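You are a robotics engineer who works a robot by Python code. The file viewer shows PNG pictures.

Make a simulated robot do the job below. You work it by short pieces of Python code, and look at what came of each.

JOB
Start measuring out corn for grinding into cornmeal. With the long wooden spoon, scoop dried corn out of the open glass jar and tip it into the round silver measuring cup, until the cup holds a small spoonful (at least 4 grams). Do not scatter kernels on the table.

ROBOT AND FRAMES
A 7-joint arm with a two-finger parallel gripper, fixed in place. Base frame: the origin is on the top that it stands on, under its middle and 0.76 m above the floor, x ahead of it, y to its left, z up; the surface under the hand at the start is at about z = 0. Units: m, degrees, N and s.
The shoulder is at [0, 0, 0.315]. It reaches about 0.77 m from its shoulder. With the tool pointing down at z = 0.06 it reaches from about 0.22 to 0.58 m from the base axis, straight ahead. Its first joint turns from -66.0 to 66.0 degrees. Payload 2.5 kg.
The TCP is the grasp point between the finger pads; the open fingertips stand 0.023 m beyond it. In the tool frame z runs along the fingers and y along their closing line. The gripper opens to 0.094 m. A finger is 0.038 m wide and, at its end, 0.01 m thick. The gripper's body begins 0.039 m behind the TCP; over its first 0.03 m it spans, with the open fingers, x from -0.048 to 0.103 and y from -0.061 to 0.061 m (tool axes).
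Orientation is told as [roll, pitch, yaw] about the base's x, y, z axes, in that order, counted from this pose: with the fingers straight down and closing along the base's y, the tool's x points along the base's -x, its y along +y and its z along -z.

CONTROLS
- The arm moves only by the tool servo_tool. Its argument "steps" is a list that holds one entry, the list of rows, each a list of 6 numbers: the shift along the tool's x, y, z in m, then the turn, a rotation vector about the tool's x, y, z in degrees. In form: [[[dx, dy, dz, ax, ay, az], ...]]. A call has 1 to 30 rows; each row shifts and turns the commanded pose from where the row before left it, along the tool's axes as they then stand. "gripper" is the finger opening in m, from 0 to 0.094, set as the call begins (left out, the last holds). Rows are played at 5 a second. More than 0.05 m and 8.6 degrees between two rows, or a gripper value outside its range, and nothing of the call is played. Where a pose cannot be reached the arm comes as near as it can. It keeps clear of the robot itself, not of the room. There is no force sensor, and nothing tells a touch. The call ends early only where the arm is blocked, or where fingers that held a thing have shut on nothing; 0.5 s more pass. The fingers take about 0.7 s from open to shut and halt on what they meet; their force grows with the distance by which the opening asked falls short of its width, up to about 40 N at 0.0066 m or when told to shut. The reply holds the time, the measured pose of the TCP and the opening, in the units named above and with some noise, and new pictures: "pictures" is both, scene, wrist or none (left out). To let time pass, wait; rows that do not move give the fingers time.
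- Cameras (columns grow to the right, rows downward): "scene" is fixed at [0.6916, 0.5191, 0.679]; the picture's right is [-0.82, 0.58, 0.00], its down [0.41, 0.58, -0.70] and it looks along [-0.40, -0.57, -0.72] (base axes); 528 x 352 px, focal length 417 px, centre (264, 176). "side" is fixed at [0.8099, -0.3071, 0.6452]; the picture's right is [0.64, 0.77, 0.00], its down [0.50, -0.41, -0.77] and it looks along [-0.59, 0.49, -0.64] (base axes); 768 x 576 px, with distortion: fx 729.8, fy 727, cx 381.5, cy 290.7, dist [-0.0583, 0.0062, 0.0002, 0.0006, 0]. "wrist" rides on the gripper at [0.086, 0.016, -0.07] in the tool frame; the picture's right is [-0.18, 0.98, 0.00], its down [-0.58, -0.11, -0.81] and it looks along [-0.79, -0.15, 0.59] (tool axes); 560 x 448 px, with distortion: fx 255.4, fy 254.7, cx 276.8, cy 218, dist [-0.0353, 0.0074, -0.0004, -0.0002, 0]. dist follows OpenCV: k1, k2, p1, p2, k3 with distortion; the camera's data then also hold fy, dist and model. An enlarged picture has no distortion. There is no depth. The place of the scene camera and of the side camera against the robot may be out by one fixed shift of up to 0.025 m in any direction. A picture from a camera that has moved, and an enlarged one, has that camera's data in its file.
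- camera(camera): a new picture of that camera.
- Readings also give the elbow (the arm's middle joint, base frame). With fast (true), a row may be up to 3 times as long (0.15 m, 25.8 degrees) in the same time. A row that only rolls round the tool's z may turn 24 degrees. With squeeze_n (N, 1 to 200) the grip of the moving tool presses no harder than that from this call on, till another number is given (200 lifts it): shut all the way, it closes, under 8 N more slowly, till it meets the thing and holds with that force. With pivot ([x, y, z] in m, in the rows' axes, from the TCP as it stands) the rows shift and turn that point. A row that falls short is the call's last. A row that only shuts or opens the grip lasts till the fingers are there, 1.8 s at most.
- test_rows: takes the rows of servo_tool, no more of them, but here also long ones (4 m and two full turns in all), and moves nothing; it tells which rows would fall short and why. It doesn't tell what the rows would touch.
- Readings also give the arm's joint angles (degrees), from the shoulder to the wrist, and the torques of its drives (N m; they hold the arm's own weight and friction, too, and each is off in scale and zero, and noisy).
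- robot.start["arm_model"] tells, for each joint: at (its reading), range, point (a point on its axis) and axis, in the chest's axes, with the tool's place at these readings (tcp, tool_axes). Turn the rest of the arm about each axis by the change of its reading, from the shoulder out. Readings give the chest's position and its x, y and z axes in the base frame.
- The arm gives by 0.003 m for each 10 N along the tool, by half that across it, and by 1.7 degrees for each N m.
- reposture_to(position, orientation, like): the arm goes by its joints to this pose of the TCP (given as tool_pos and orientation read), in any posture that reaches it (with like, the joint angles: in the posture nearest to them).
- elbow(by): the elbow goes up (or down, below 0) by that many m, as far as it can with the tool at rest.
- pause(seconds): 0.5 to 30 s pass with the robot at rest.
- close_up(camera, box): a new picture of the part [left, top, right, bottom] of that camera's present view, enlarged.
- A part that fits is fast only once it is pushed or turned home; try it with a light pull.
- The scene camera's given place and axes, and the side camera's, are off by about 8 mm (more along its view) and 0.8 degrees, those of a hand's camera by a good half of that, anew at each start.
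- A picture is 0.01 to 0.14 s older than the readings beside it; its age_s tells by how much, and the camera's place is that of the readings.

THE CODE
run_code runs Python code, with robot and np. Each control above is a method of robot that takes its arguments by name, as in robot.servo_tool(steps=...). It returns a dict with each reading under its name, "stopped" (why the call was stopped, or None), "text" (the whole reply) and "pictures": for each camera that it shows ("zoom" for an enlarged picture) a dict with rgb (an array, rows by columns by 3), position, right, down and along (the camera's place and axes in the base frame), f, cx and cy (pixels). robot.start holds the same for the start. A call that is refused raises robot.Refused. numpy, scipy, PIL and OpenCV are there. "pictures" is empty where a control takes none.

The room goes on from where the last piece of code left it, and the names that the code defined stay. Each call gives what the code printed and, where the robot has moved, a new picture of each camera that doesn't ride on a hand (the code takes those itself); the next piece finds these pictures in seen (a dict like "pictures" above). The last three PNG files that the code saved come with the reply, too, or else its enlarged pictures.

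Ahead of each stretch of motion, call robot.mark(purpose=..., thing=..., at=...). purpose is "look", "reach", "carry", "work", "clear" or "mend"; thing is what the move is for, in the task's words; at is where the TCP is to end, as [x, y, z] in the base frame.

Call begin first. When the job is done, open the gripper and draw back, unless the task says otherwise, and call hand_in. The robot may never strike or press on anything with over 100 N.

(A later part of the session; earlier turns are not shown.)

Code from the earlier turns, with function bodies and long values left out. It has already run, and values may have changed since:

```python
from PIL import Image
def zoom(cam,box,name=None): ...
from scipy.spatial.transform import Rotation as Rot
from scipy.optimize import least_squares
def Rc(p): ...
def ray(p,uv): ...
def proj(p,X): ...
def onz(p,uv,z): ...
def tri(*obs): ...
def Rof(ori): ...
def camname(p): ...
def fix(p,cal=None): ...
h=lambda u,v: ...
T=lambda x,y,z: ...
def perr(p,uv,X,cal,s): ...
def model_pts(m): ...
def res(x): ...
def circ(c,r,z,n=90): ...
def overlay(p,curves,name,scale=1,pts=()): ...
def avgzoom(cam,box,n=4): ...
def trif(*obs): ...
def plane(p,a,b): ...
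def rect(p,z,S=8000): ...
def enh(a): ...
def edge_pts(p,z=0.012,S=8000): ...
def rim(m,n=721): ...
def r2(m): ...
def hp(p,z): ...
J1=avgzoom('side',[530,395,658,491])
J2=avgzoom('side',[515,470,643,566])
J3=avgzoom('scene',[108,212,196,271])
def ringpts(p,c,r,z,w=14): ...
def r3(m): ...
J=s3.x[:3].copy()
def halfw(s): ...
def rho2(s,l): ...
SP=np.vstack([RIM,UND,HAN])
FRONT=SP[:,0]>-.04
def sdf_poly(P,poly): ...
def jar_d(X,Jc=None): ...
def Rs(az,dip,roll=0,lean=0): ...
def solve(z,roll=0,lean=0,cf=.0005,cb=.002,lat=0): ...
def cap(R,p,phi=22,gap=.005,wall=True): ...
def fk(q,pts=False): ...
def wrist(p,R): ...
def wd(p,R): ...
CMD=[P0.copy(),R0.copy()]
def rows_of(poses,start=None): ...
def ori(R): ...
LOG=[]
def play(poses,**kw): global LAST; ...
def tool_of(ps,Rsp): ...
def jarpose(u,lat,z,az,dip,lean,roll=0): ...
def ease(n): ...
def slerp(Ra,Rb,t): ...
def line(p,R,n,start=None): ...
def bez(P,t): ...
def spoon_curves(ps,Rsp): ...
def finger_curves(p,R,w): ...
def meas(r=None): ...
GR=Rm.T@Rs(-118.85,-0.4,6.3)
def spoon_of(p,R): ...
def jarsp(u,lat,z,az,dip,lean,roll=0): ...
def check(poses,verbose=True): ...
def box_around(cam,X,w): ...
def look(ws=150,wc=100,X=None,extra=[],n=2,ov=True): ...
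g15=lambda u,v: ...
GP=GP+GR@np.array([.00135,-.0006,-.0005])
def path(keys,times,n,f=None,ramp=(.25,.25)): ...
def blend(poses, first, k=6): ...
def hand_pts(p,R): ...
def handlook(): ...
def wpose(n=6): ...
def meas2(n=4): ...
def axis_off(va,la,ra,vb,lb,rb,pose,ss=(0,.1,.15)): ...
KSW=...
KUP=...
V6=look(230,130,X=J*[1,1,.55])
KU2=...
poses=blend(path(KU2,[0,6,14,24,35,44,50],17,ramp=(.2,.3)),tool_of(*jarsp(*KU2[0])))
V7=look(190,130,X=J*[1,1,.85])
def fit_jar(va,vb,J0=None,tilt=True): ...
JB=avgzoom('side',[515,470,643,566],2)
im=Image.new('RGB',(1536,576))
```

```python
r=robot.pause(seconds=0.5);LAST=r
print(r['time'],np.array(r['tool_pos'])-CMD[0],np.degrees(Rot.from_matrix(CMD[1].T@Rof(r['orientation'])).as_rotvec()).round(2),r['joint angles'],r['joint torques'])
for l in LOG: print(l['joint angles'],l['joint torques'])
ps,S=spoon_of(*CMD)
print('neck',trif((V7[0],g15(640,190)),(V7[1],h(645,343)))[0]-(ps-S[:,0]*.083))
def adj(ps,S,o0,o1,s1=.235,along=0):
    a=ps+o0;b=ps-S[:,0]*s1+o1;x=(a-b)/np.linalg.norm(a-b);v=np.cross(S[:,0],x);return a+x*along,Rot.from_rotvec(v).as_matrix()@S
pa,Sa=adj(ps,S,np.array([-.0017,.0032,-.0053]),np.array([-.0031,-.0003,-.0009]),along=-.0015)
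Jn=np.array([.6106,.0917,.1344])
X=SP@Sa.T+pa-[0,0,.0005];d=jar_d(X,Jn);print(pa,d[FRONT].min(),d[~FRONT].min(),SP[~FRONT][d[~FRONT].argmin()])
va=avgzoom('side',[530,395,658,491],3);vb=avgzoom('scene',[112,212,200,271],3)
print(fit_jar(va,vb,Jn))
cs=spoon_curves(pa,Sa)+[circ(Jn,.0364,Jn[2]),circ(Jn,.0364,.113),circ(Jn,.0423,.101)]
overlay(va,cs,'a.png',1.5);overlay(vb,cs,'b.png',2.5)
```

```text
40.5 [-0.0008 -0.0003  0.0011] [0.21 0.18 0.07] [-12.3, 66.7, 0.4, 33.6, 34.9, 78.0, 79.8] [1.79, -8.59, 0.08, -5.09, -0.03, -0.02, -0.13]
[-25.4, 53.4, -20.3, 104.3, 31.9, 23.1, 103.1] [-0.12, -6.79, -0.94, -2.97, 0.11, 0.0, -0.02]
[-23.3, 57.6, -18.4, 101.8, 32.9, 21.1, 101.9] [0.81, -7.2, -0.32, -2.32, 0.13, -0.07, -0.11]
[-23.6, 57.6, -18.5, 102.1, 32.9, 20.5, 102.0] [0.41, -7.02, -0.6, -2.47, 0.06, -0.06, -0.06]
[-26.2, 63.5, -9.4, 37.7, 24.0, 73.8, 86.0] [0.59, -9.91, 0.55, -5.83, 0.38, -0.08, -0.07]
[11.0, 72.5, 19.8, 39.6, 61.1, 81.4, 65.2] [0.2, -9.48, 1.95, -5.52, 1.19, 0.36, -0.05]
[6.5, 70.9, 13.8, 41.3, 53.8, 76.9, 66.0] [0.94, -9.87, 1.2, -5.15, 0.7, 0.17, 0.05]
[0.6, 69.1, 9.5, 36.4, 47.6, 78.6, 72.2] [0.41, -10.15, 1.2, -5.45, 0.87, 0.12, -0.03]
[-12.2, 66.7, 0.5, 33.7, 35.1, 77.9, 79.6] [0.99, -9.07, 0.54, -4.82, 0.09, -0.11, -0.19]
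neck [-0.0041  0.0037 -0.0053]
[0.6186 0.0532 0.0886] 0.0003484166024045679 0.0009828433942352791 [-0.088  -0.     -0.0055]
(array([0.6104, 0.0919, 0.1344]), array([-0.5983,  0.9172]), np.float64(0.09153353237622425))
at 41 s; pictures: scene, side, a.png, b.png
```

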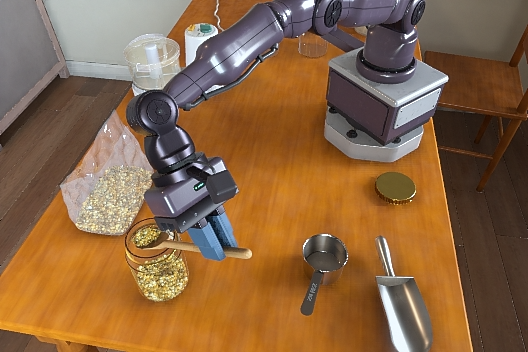

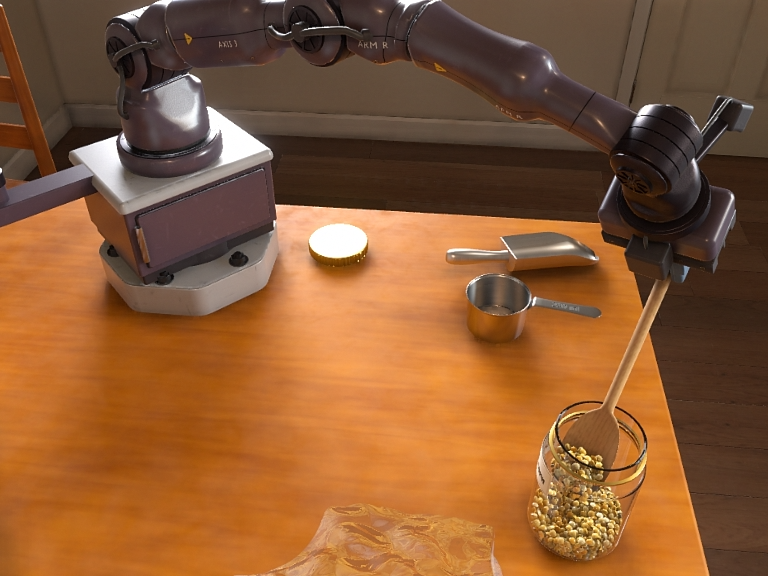

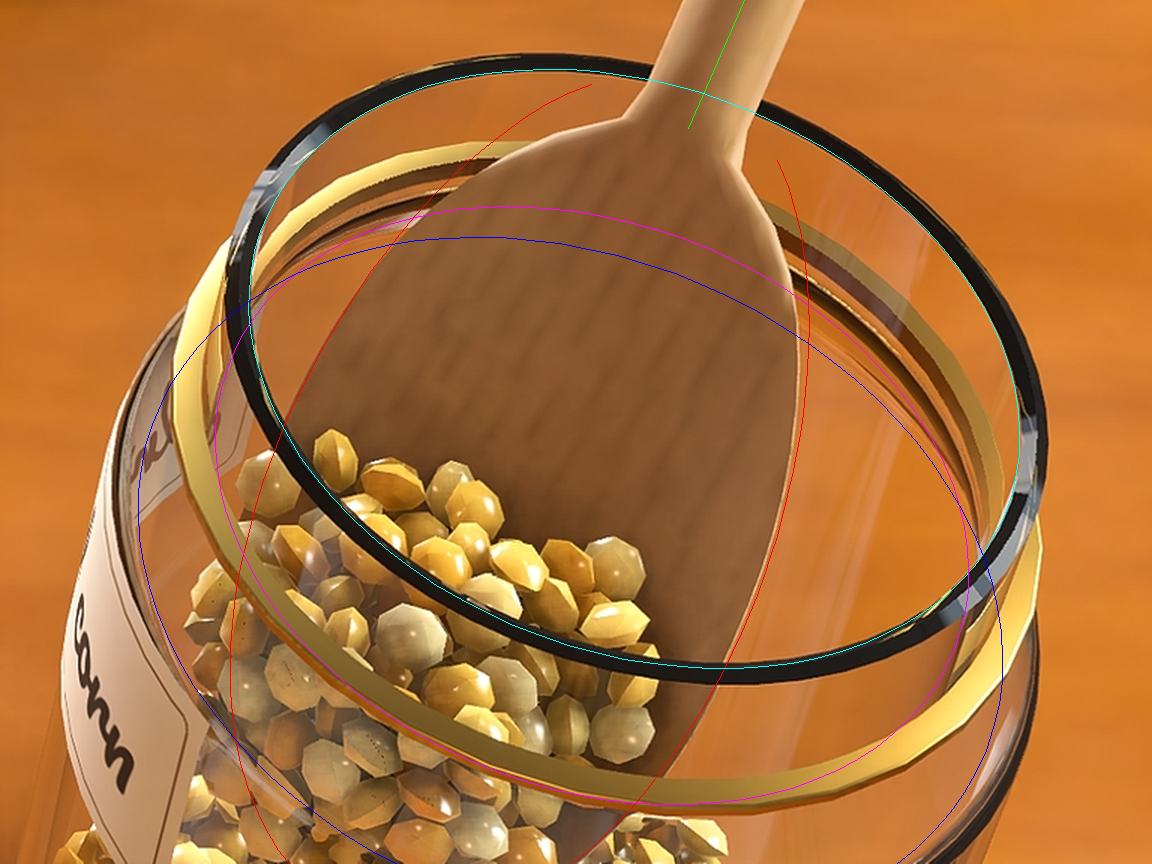

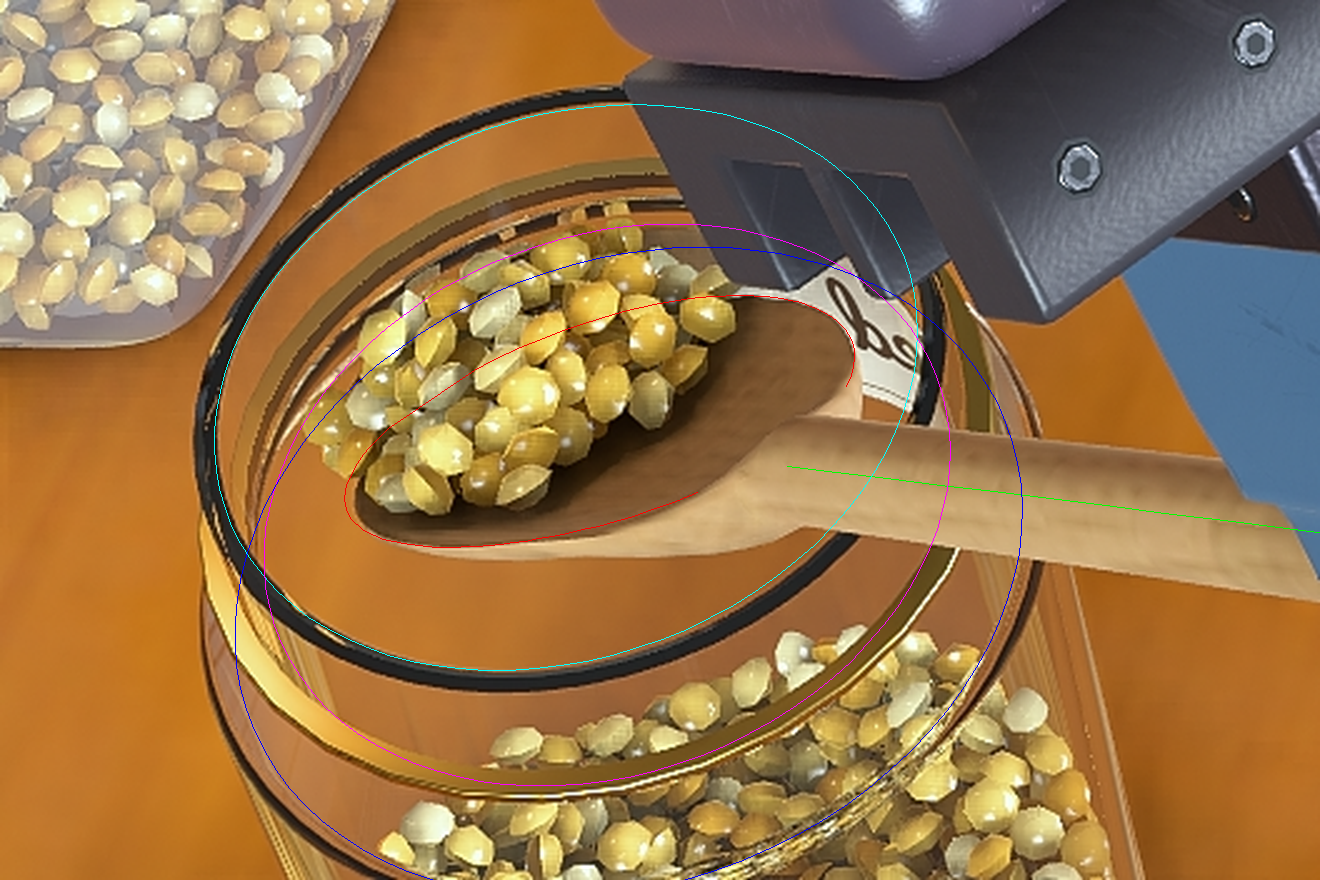

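```python
GP0,GR0=GP.copy(),GR.copy()
J=np.array([.6109,.0900,.1339])
GR=CMD[1].T@Sa;GP=CMD[1].T@(pa-CMD[0])
def key_of(ps,S,Jc=None):
    az,lean,dip=Rot.from_matrix(S).as_euler('ZXY',degrees=True);v=Rs(az,0).T@(ps-(J if Jc is None else Jc)*[1,1,0]);return (*v,az,dip,lean)
k0=key_of(pa,Sa);print(np.array(k0),GP)
KU3=[k0,(.0362,-.0018,.0945,-75.2,35.6,5.2),(.035,-.002,.100,-73.8,33.4,4.7),(.0336,-.002,.1045,-72.6,31,4.2)]
poses=path(KU3,[0,1,2,3],10,ramp=(.2,.35))
o=check(poses);print(robot.test_rows(steps=[rows_of(poses)])['text'])
robot.mark(purpose='work',thing='dried corn in the open glass jar',at=poses[-1][0].tolist())
r=play(poses)
def look2(sb=[515,375,675,495],cb=[112,205,212,272]):
    va=avgzoom('side',sb,2);vb=avgzoom('scene',cb,3)
    print('jar',fit_jar(va,vb,J))
    cs=spoon_curves(*spoon_of(*CMD))+[circ(J,.0377,J[2])]
    overlay(va,cs,'a.png',1.5);overlay(vb,cs,'b.png',2);return va,vb
V8=look2()
```

```text
[  0.0376  -0.0016   0.0886 -75.6461  35.7093   5.847 ] [-0.2332 -0.002   0.0248]
[[0.6186 0.0533 0.089  0.0022 0.0008 0.0895 0.5911]
 [0.6185 0.0538 0.0911 0.0026 0.0021 0.0915 0.5924]
 [0.6184 0.0543 0.0935 0.0032 0.0038 0.094  0.5937]
 [0.6184 0.0548 0.0959 0.0037 0.005  0.0964 0.5947]
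 [0.6186 0.0554 0.0982 0.004  0.0052 0.0987 0.5951]
 [0.6188 0.0559 0.1003 0.0035 0.0053 0.1008 0.5954]
 [0.6189 0.0565 0.1023 0.0032 0.0053 0.1027 0.5958]
 [0.619  0.057  0.1037 0.003  0.0052 0.1042 0.5961]
 [0.619  0.0573 0.1044 0.0029 0.0051 0.1048 0.5963]
 [0.619  0.0573 0.1045 0.0029 0.0051 0.1049 0.5963]]
every row is in reach
t 43.0 pos [0.5548, 0.2372, 0.2402] err [-0.0014 -0.0004 -0.0005] ori [4.6, 29.4, -71.0] oerr [-0.26 -0.02  0.21] open 0.0113 q [-15.4, 68.6, -1.8, 28.4, 31.6, 81.5, 82.5] tq [0.23, -10.16, 0.59, -5.76, 0.6, -0.04, -0.13] stopped None
jar (array([0.6112, 0.0898, 0.1339]), array([-0.1473,  0.0329]), np.float64(0.10287033197189238))
at 43 s; pictures: scene, side, a.png, b.png
```

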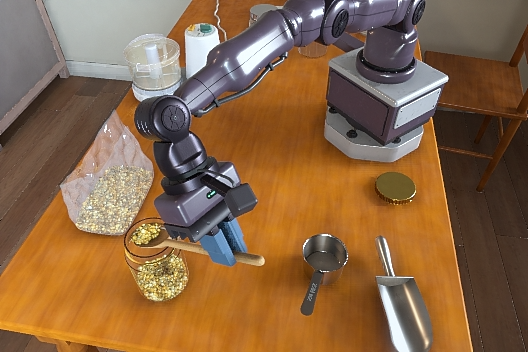

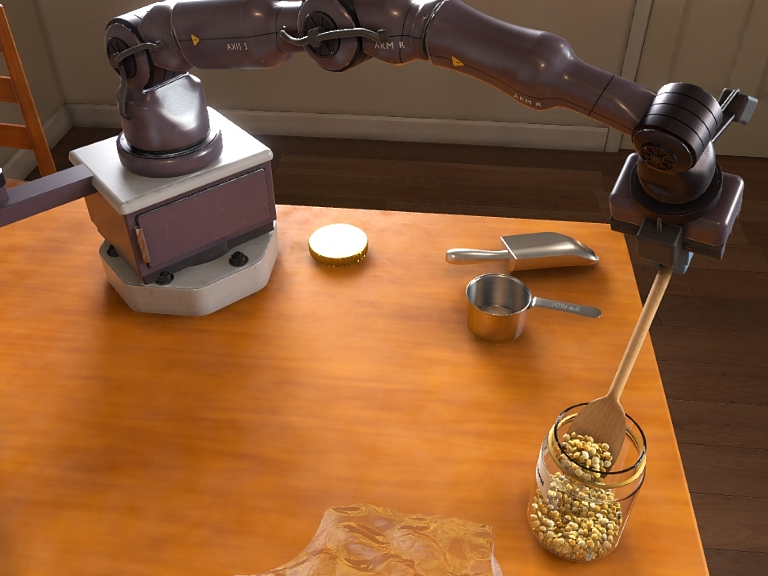

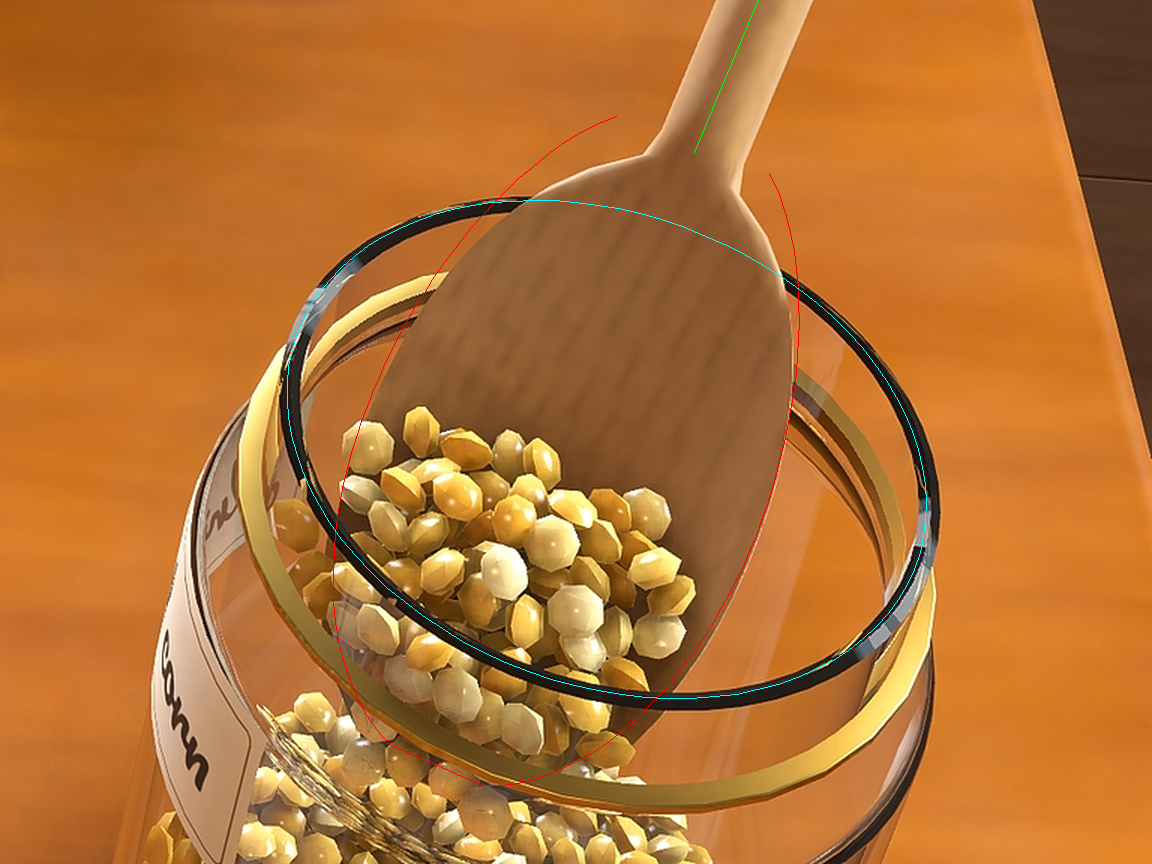

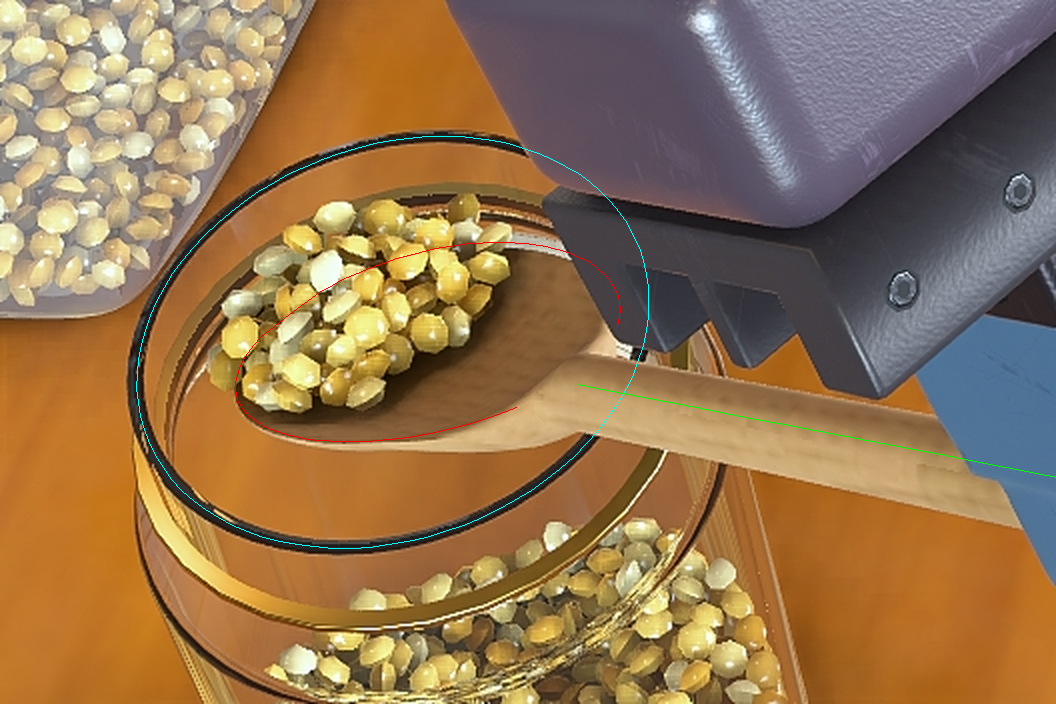

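```python
axis_off(V8[0],(g15(718,0),g15(662,128)),(g15(813,0),g15(750,158)),V8[1],(h(660,361),h(930,413)),(h(620,437),h(1015,525)),CMD,ss=(0,.083,.15,.235))
J=np.array([.6112,.0898,.1339])
k0=key_of(*spoon_of(*CMD))
KU4=[k0,(.0318,-.0015,.109,-70.8,28.8,3.6),(.0308,-.001,.113,-68.8,26.4,3),(.0308,-.0005,.117,-66.8,23.8,2.2),(.0305,0,.122,-64.5,20.2,1.2)]
poses=path(KU4,[0,1,2,3,4.2],11,ramp=(.25,.35))
o=check(poses);print(robot.test_rows(steps=[rows_of(poses)])['text'])
assert o[:,4].min()>.004 and o[:,6].max()<.5985
robot.mark(purpose='work',thing='dried corn in the open glass jar',at=poses[-1][0].tolist())
r=play(poses)
V9=look2()
```

```text
0 [ 0.0009 -0.0005  0.0014]
0.083 [ 0.001  -0.0001  0.0007]
0.15 [0.0011 0.0002 0.0002]
0.235 [ 0.0011  0.0007 -0.0004]
[[0.6191 0.0575 0.1048 0.003  0.0048 0.1052 0.5964]
 [0.6195 0.0581 0.1062 0.0029 0.0049 0.1066 0.5968]
 [0.6201 0.0591 0.1085 0.0027 0.0051 0.1089 0.5972]
 [0.6207 0.06   0.1108 0.0028 0.0051 0.1111 0.5972]
 [0.6214 0.0607 0.1129 0.0034 0.0051 0.1132 0.5969]
 [0.6222 0.061  0.1151 0.0035 0.0054 0.1153 0.5969]
 [0.623  0.0613 0.1173 0.0036 0.0057 0.1174 0.5967]
 [0.6236 0.0617 0.1195 0.0039 0.0058 0.1194 0.5962]
 [0.6241 0.0621 0.1211 0.0041 0.0059 0.1209 0.5957]
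 [0.6243 0.0622 0.1219 0.0042 0.0058 0.1216 0.5954]
 [0.6243 0.0623 0.122  0.0042 0.0058 0.1217 0.5954]]
every row is in reach
t 45.6 pos [0.533, 0.2565, 0.2193] err [-0.0013  0.0012 -0.0008] ori [0.9, 18.8, -64.4] oerr [ 0.16  0.15 -0.17] open 0.0113 q [-21.7, 69.2, -6.1, 29.0, 24.6, 83.7, 80.9] tq [0.4, -10.04, 0.64, -5.56, 0.4, 0.03, -0.01] stopped None
jar (array([0.6112, 0.0898, 0.134 ]), array([-0.1221,  0.0424]), np.float64(0.07547213905444855))
at 47 s; pictures: scene, side, a.png, b.png
```

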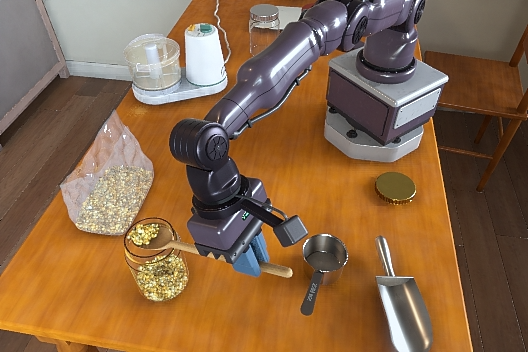

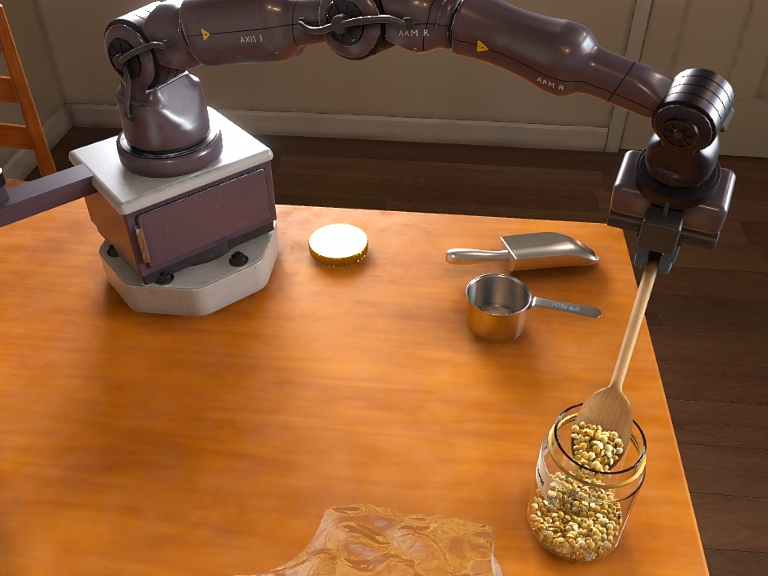

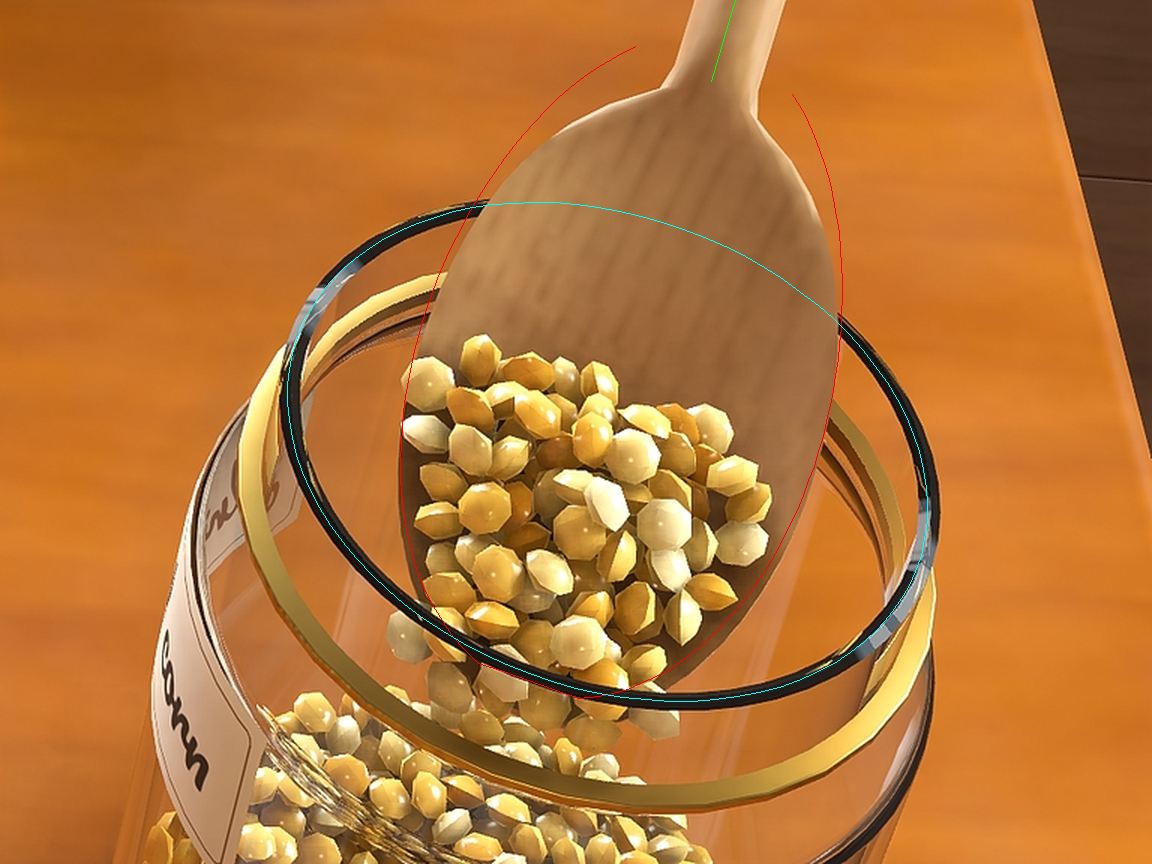

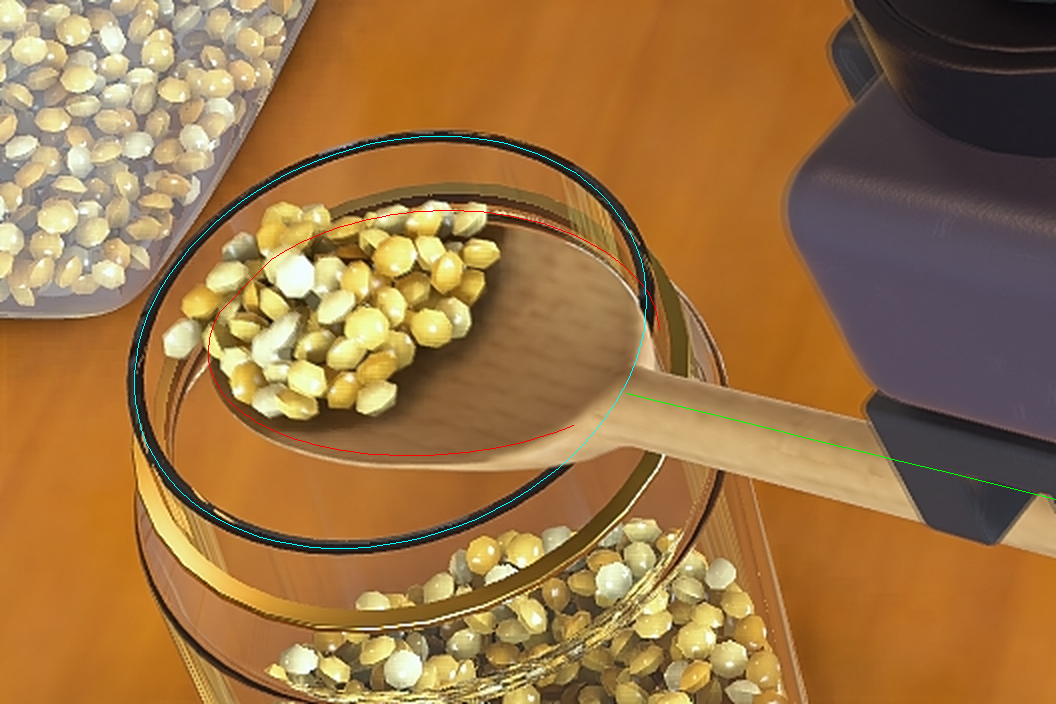

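```python
k0=key_of(*spoon_of(*CMD))
KU5=[k0,(.027,0,.1255,-63.5,18,.8),(.021,0,.129,-62.5,16.4,.4),(.018,0,.133,-61.3,14,0)]
poses=path(KU5,[0,1,2.2,3.2],10,ramp=(.25,.35))
o=check(poses);print(robot.test_rows(steps=[rows_of(poses)])['text'])
assert o[:,4].min()>.0045 and o[:,6].max()<.5985
robot.mark(purpose='work',thing='dried corn in the open glass jar',at=poses[-1][0].tolist())
r=play(poses)
V10=look2(sb=[520,360,680,480])
```

```text
[[0.6243 0.0624 0.1222 0.0044 0.0058 0.1219 0.5953]
 [0.624  0.0633 0.1233 0.0053 0.0054 0.1229 0.5947]
 [0.6235 0.0649 0.1249 0.007  0.005  0.1243 0.5938]
 [0.6228 0.0668 0.1263 0.009  0.0046 0.1256 0.593 ]
 [0.6218 0.069  0.1275 0.0114 0.0042 0.1268 0.5923]
 [0.6209 0.0711 0.1289 0.0106 0.0041 0.128  0.5915]
 [0.6204 0.0726 0.1306 0.0101 0.0042 0.1295 0.5904]
 [0.62   0.0735 0.1321 0.01   0.0043 0.1308 0.5892]
 [0.6199 0.0739 0.1329 0.01   0.0045 0.1314 0.5885]
 [0.6198 0.074  0.133  0.01   0.0045 0.1316 0.5884]]
every row is in reach
Traceback (most recent call last):
  File "code34", line 6, in <module>
    assert o[:,4].min()>.0045 and o[:,6].max()<.5985
           ^^^^^^^^^^^^^^^^^^^^^^^^^^^^^^^^^^^^^^^^^
AssertionError
at 47 s; pictures: scene, side
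```

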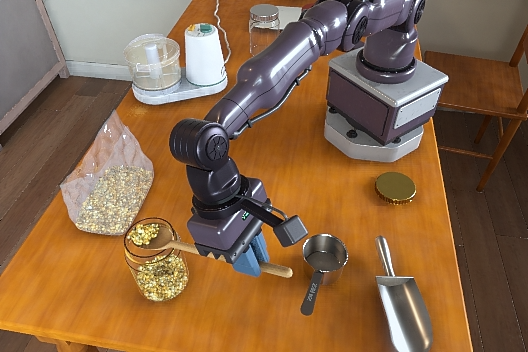

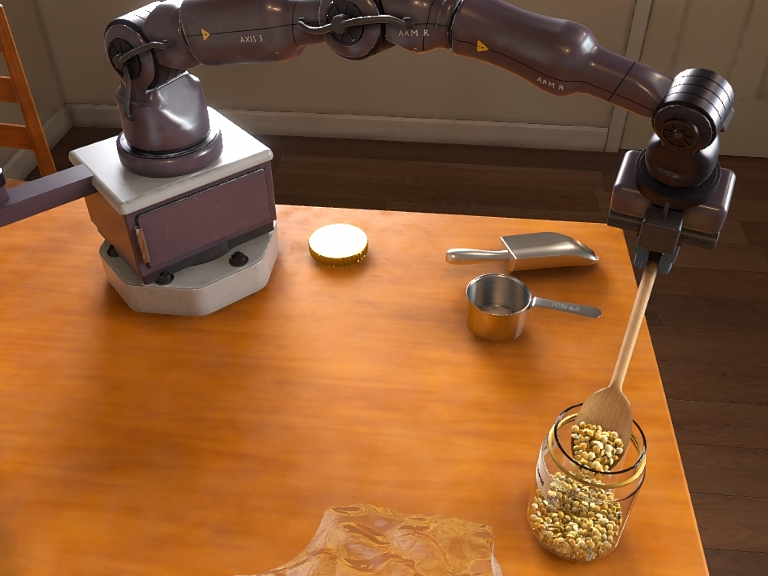

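```python
KU5=[k0,(.0275,0,.1265,-63.5,17.6,.8),(.0215,0,.1305,-62.5,16,.4),(.018,0,.135,-61.3,13.2,0)]
poses=path(KU5,[0,1,2.2,3.2],10,ramp=(.25,.35))
o=check(poses);print(robot.test_rows(steps=[rows_of(poses)])['text'])
assert o[:,4].min()>.0045 and o[:,6].max()<.5985
robot.mark(purpose='work',thing='dried corn in the open glass jar',at=poses[-1][0].tolist())
r=play(poses)
V10=look2(sb=[520,360,680,480])
```

```text
[[0.6243 0.0624 0.1223 0.0043 0.0058 0.122  0.5953]
 [0.6241 0.0631 0.1237 0.0051 0.0057 0.1233 0.5946]
 [0.6237 0.0645 0.1257 0.0066 0.0056 0.1251 0.5937]
 [0.6231 0.0662 0.1274 0.0084 0.0055 0.1267 0.5929]
 [0.6221 0.0685 0.1289 0.0108 0.0053 0.128  0.5923]
 [0.6212 0.0706 0.1304 0.0114 0.0053 0.1294 0.5915]
 [0.6205 0.0723 0.1323 0.011  0.0054 0.1311 0.5902]
 [0.6201 0.0734 0.134  0.0109 0.0055 0.1325 0.5889]
 [0.6199 0.0739 0.1348 0.011  0.0057 0.1332 0.5882]
 [0.6198 0.074  0.135  0.011  0.0057 0.1333 0.5881]]
every row is in reach
t 49.3 pos [0.5157, 0.2712, 0.2065] err [-0.0003 -0.0006  0.0001] ori [-0.2, 11.5, -61.6] oerr [ 0.03 -0.15 -0.16] open 0.0113 q [-27.1, 66.4, -9.0, 36.0, 20.1, 79.7, 81.0] tq [0.5, -9.88, 0.3, -5.64, 0.33, 0.02, -0.13] stopped None
jar (array([0.6113, 0.0898, 0.134 ]), array([-0.095 ,  0.0238]), np.float64(0.07593532103516293))
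at 49 s; pictures: scene, side, a.png, b.png
```

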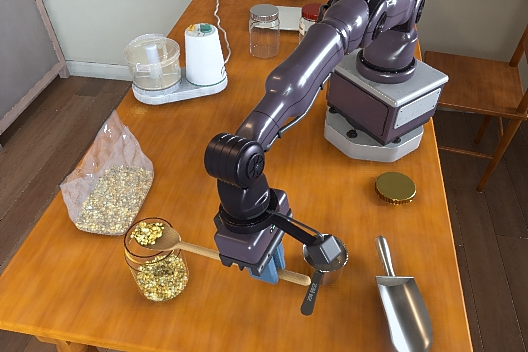

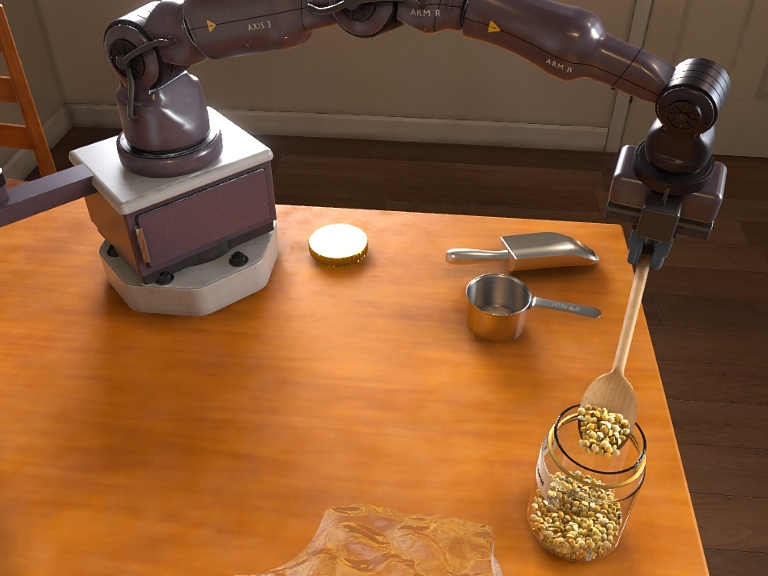

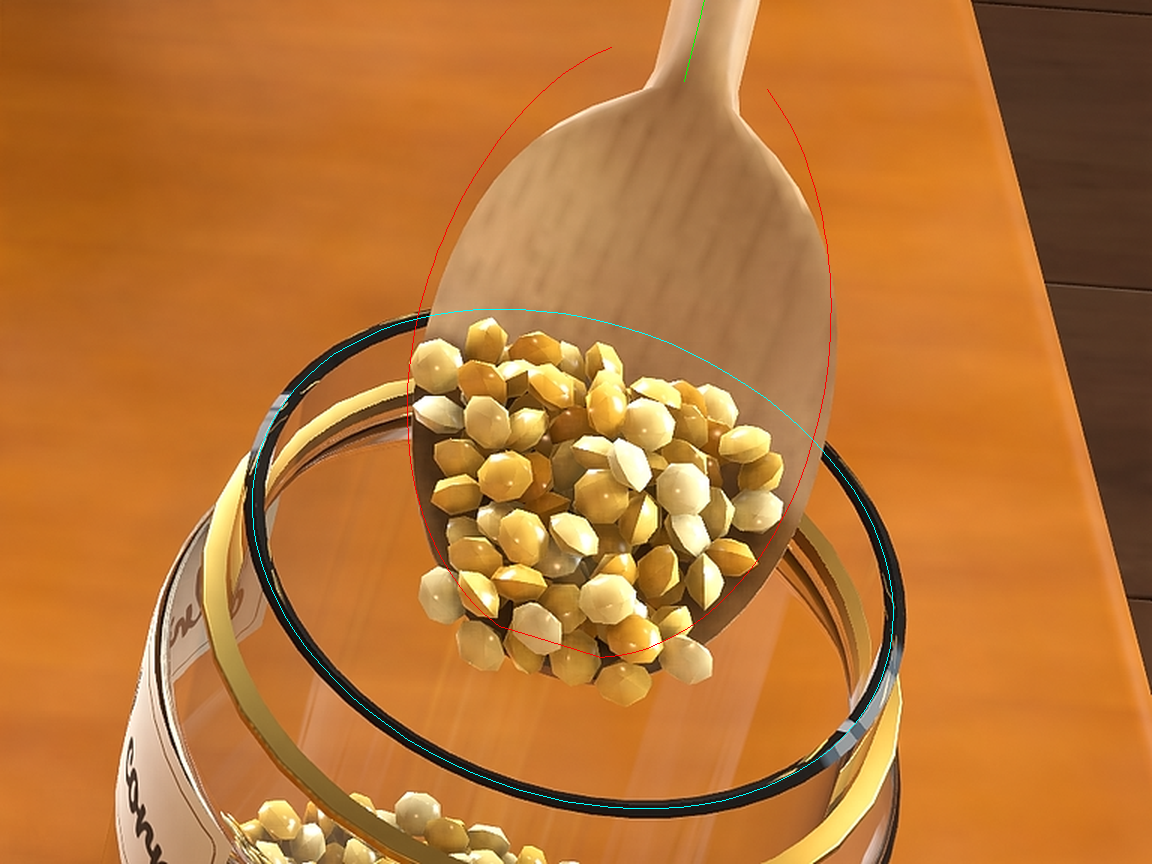

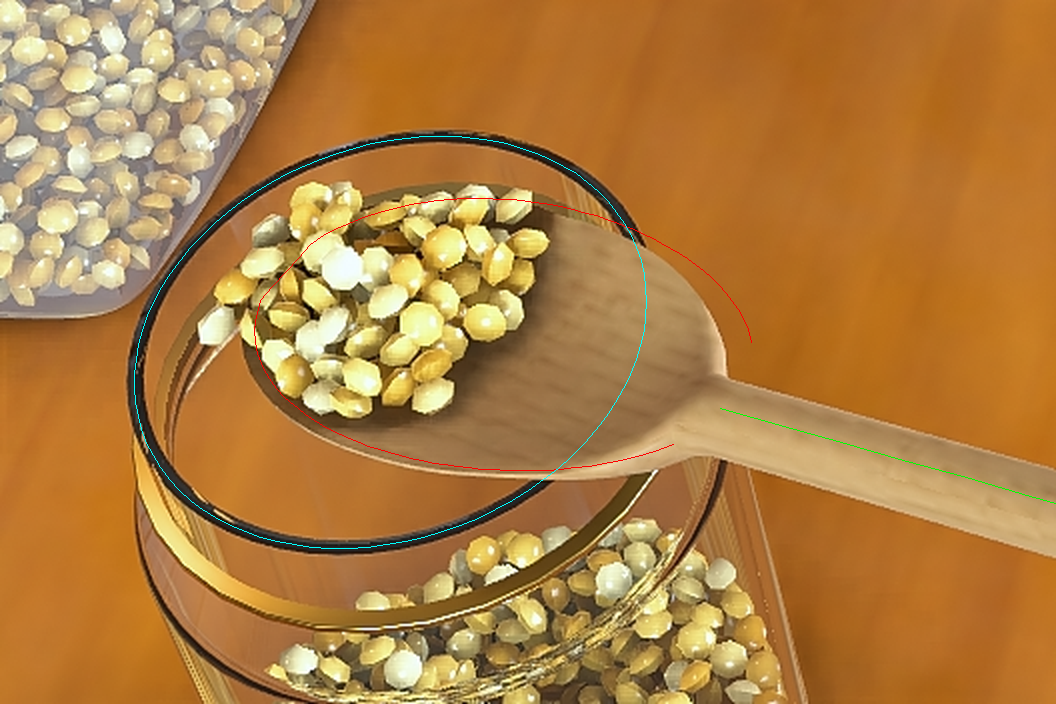

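```python
k0=key_of(*spoon_of(*CMD))
KU6=[k0,(.016,0,.146,-58.5,3.5,0),(.014,0,.156,-56,-6,0)]
poses=path(KU6,[0,1,2],11,ramp=(.3,.35))
o=check(poses);print(robot.test_rows(steps=[rows_of(poses)])['text'])
assert o[:,4].min()>.0045 and o[:,6].max()<.5985
robot.mark(purpose='work',thing='dried corn in the open glass jar',at=poses[-1][0].tolist())
r=play(poses)
V11=look2(sb=[520,360,680,480])
```

```text
[[0.6198 0.0741 0.1352 0.011  0.0058 0.1335 0.5878]
 [0.6198 0.0743 0.1366 0.0113 0.006  0.1345 0.5861]
 [0.6198 0.0748 0.1391 0.0116 0.0063 0.1363 0.5829]
 [0.6197 0.0754 0.1421 0.012  0.0068 0.1382 0.5792]
 [0.6196 0.076  0.145  0.0126 0.0073 0.1397 0.5755]
 [0.6195 0.0765 0.1478 0.0132 0.0077 0.1409 0.5719]
 [0.6194 0.0771 0.1505 0.0138 0.0081 0.1418 0.5685]
 [0.6192 0.0776 0.1531 0.0144 0.0085 0.1361 0.5652]
 [0.6191 0.078  0.155  0.0148 0.0087 0.1317 0.5629]
 [0.619  0.0782 0.1559 0.0151 0.0088 0.1296 0.5619]
 [0.619  0.0782 0.156  0.0151 0.0088 0.1293 0.5617]]
every row is in reach
t 51.7 pos [0.4904, 0.2737, 0.1515] err [-0.0008 -0.001   0.0015] ori [0.1, -7.7, -56.6] oerr [-0.13 -0.15  0.14] open 0.0112 q [-39.4, 63.7, -17.6, 53.8, 8.9, 63.5, 84.0] tq [-0.09, -9.66, -0.59, -5.1, -0.18, -0.01, -0.03] stopped None
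jar (array([0.6113, 0.0898, 0.1339]), array([-0.1734, -0.0085]), np.float64(0.0819311671852209))
at 52 s; pictures: scene, side, a.png, b.png
```

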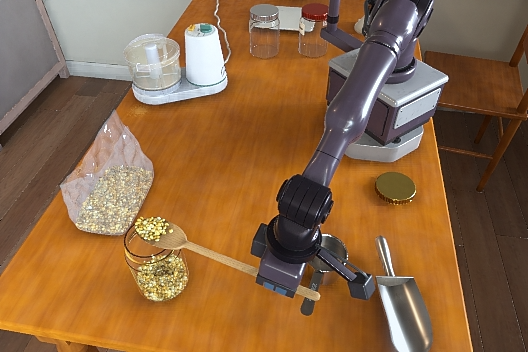

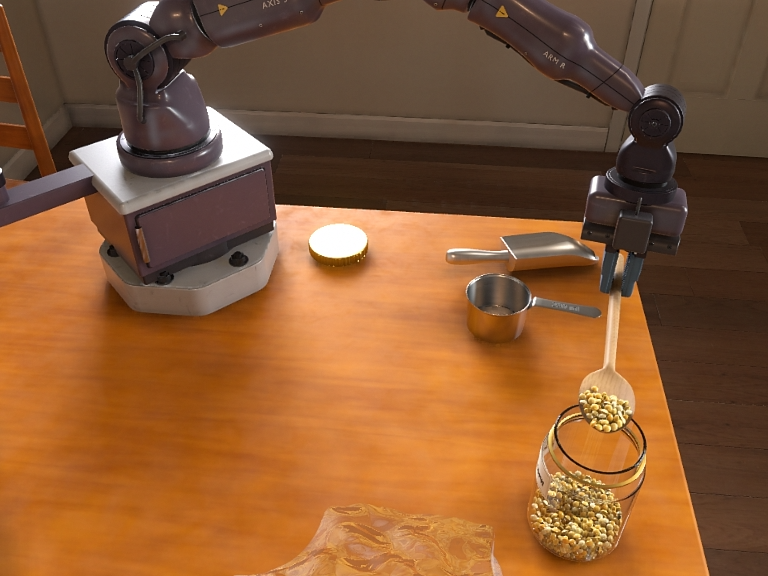

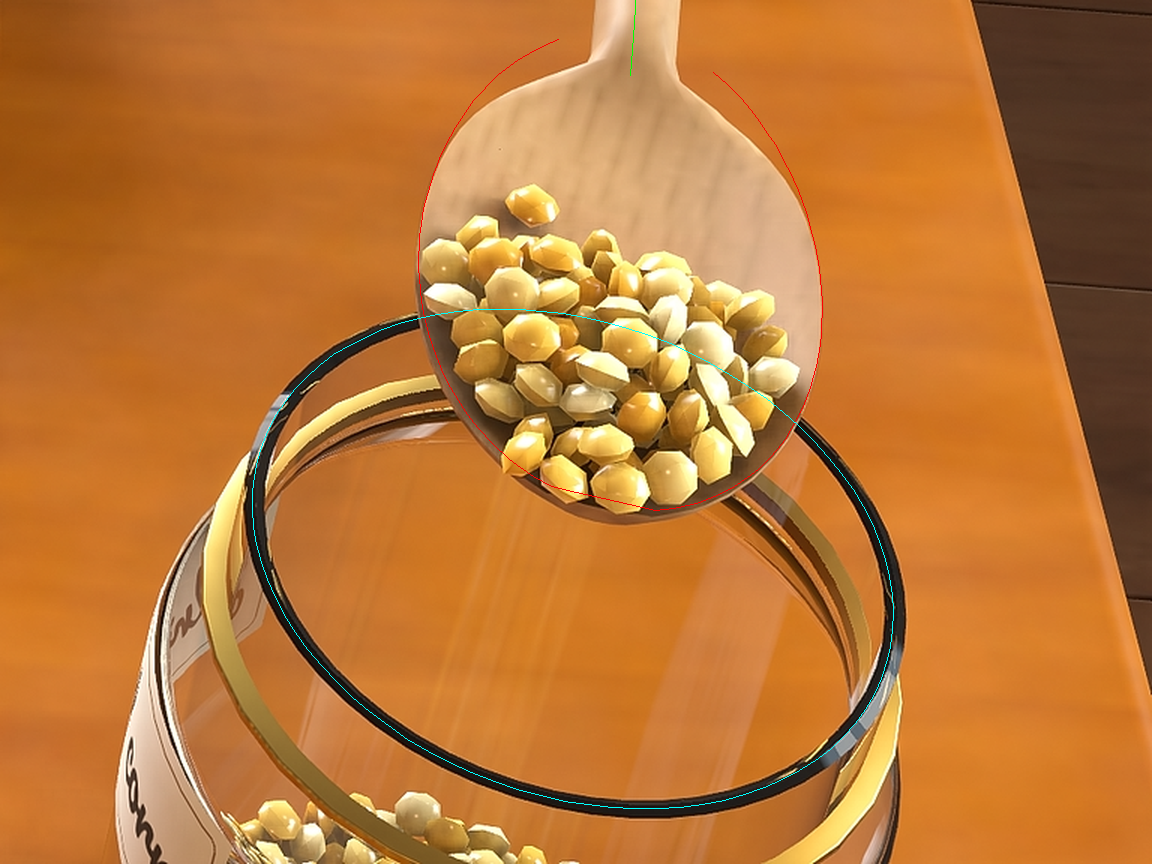

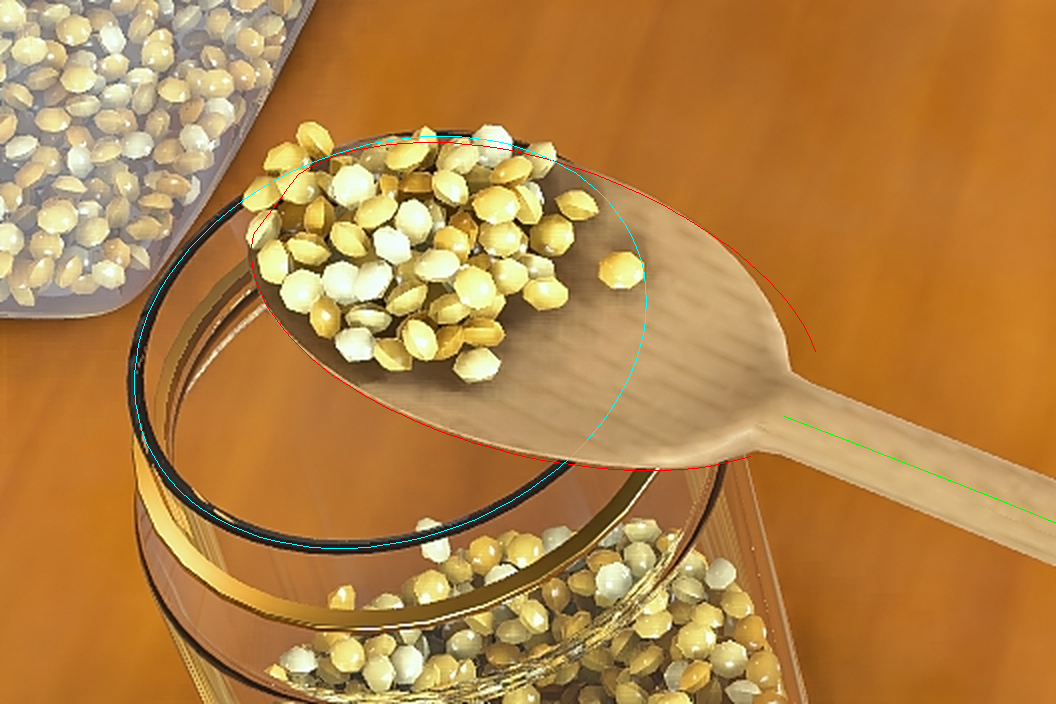

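```python
r=robot.pause(seconds=1.0);LAST=r
ps,S=spoon_of(*CMD);X=ps-S[:,0]*.03
va=avgzoom('side',box_around('side',X,128),3);vb=avgzoom('scene',box_around('scene',X,88),4)
Image.fromarray(va['rgb']).crop((200,150,570,450)).resize((1110,900),Image.LANCZOS).save('a.png')
Image.fromarray(vb['rgb']).crop((120,50,420,290)).resize((1125,900),Image.LANCZOS).save('b.png')
a=avgzoom('side',[440,360,728,576],2);b=avgzoom('scene',[50,190,290,350],2)
im=Image.new('RGB',(768+792,576));im.paste(Image.fromarray(a['rgb']),(0,0));im.paste(Image.fromarray(b['rgb']).resize((792,528),Image.LANCZOS),(768,0));im.save('c.png')
V12=(va,vb)
```

```text
at 53 s; pictures: scene, side, a.png, b.png, c.png
```

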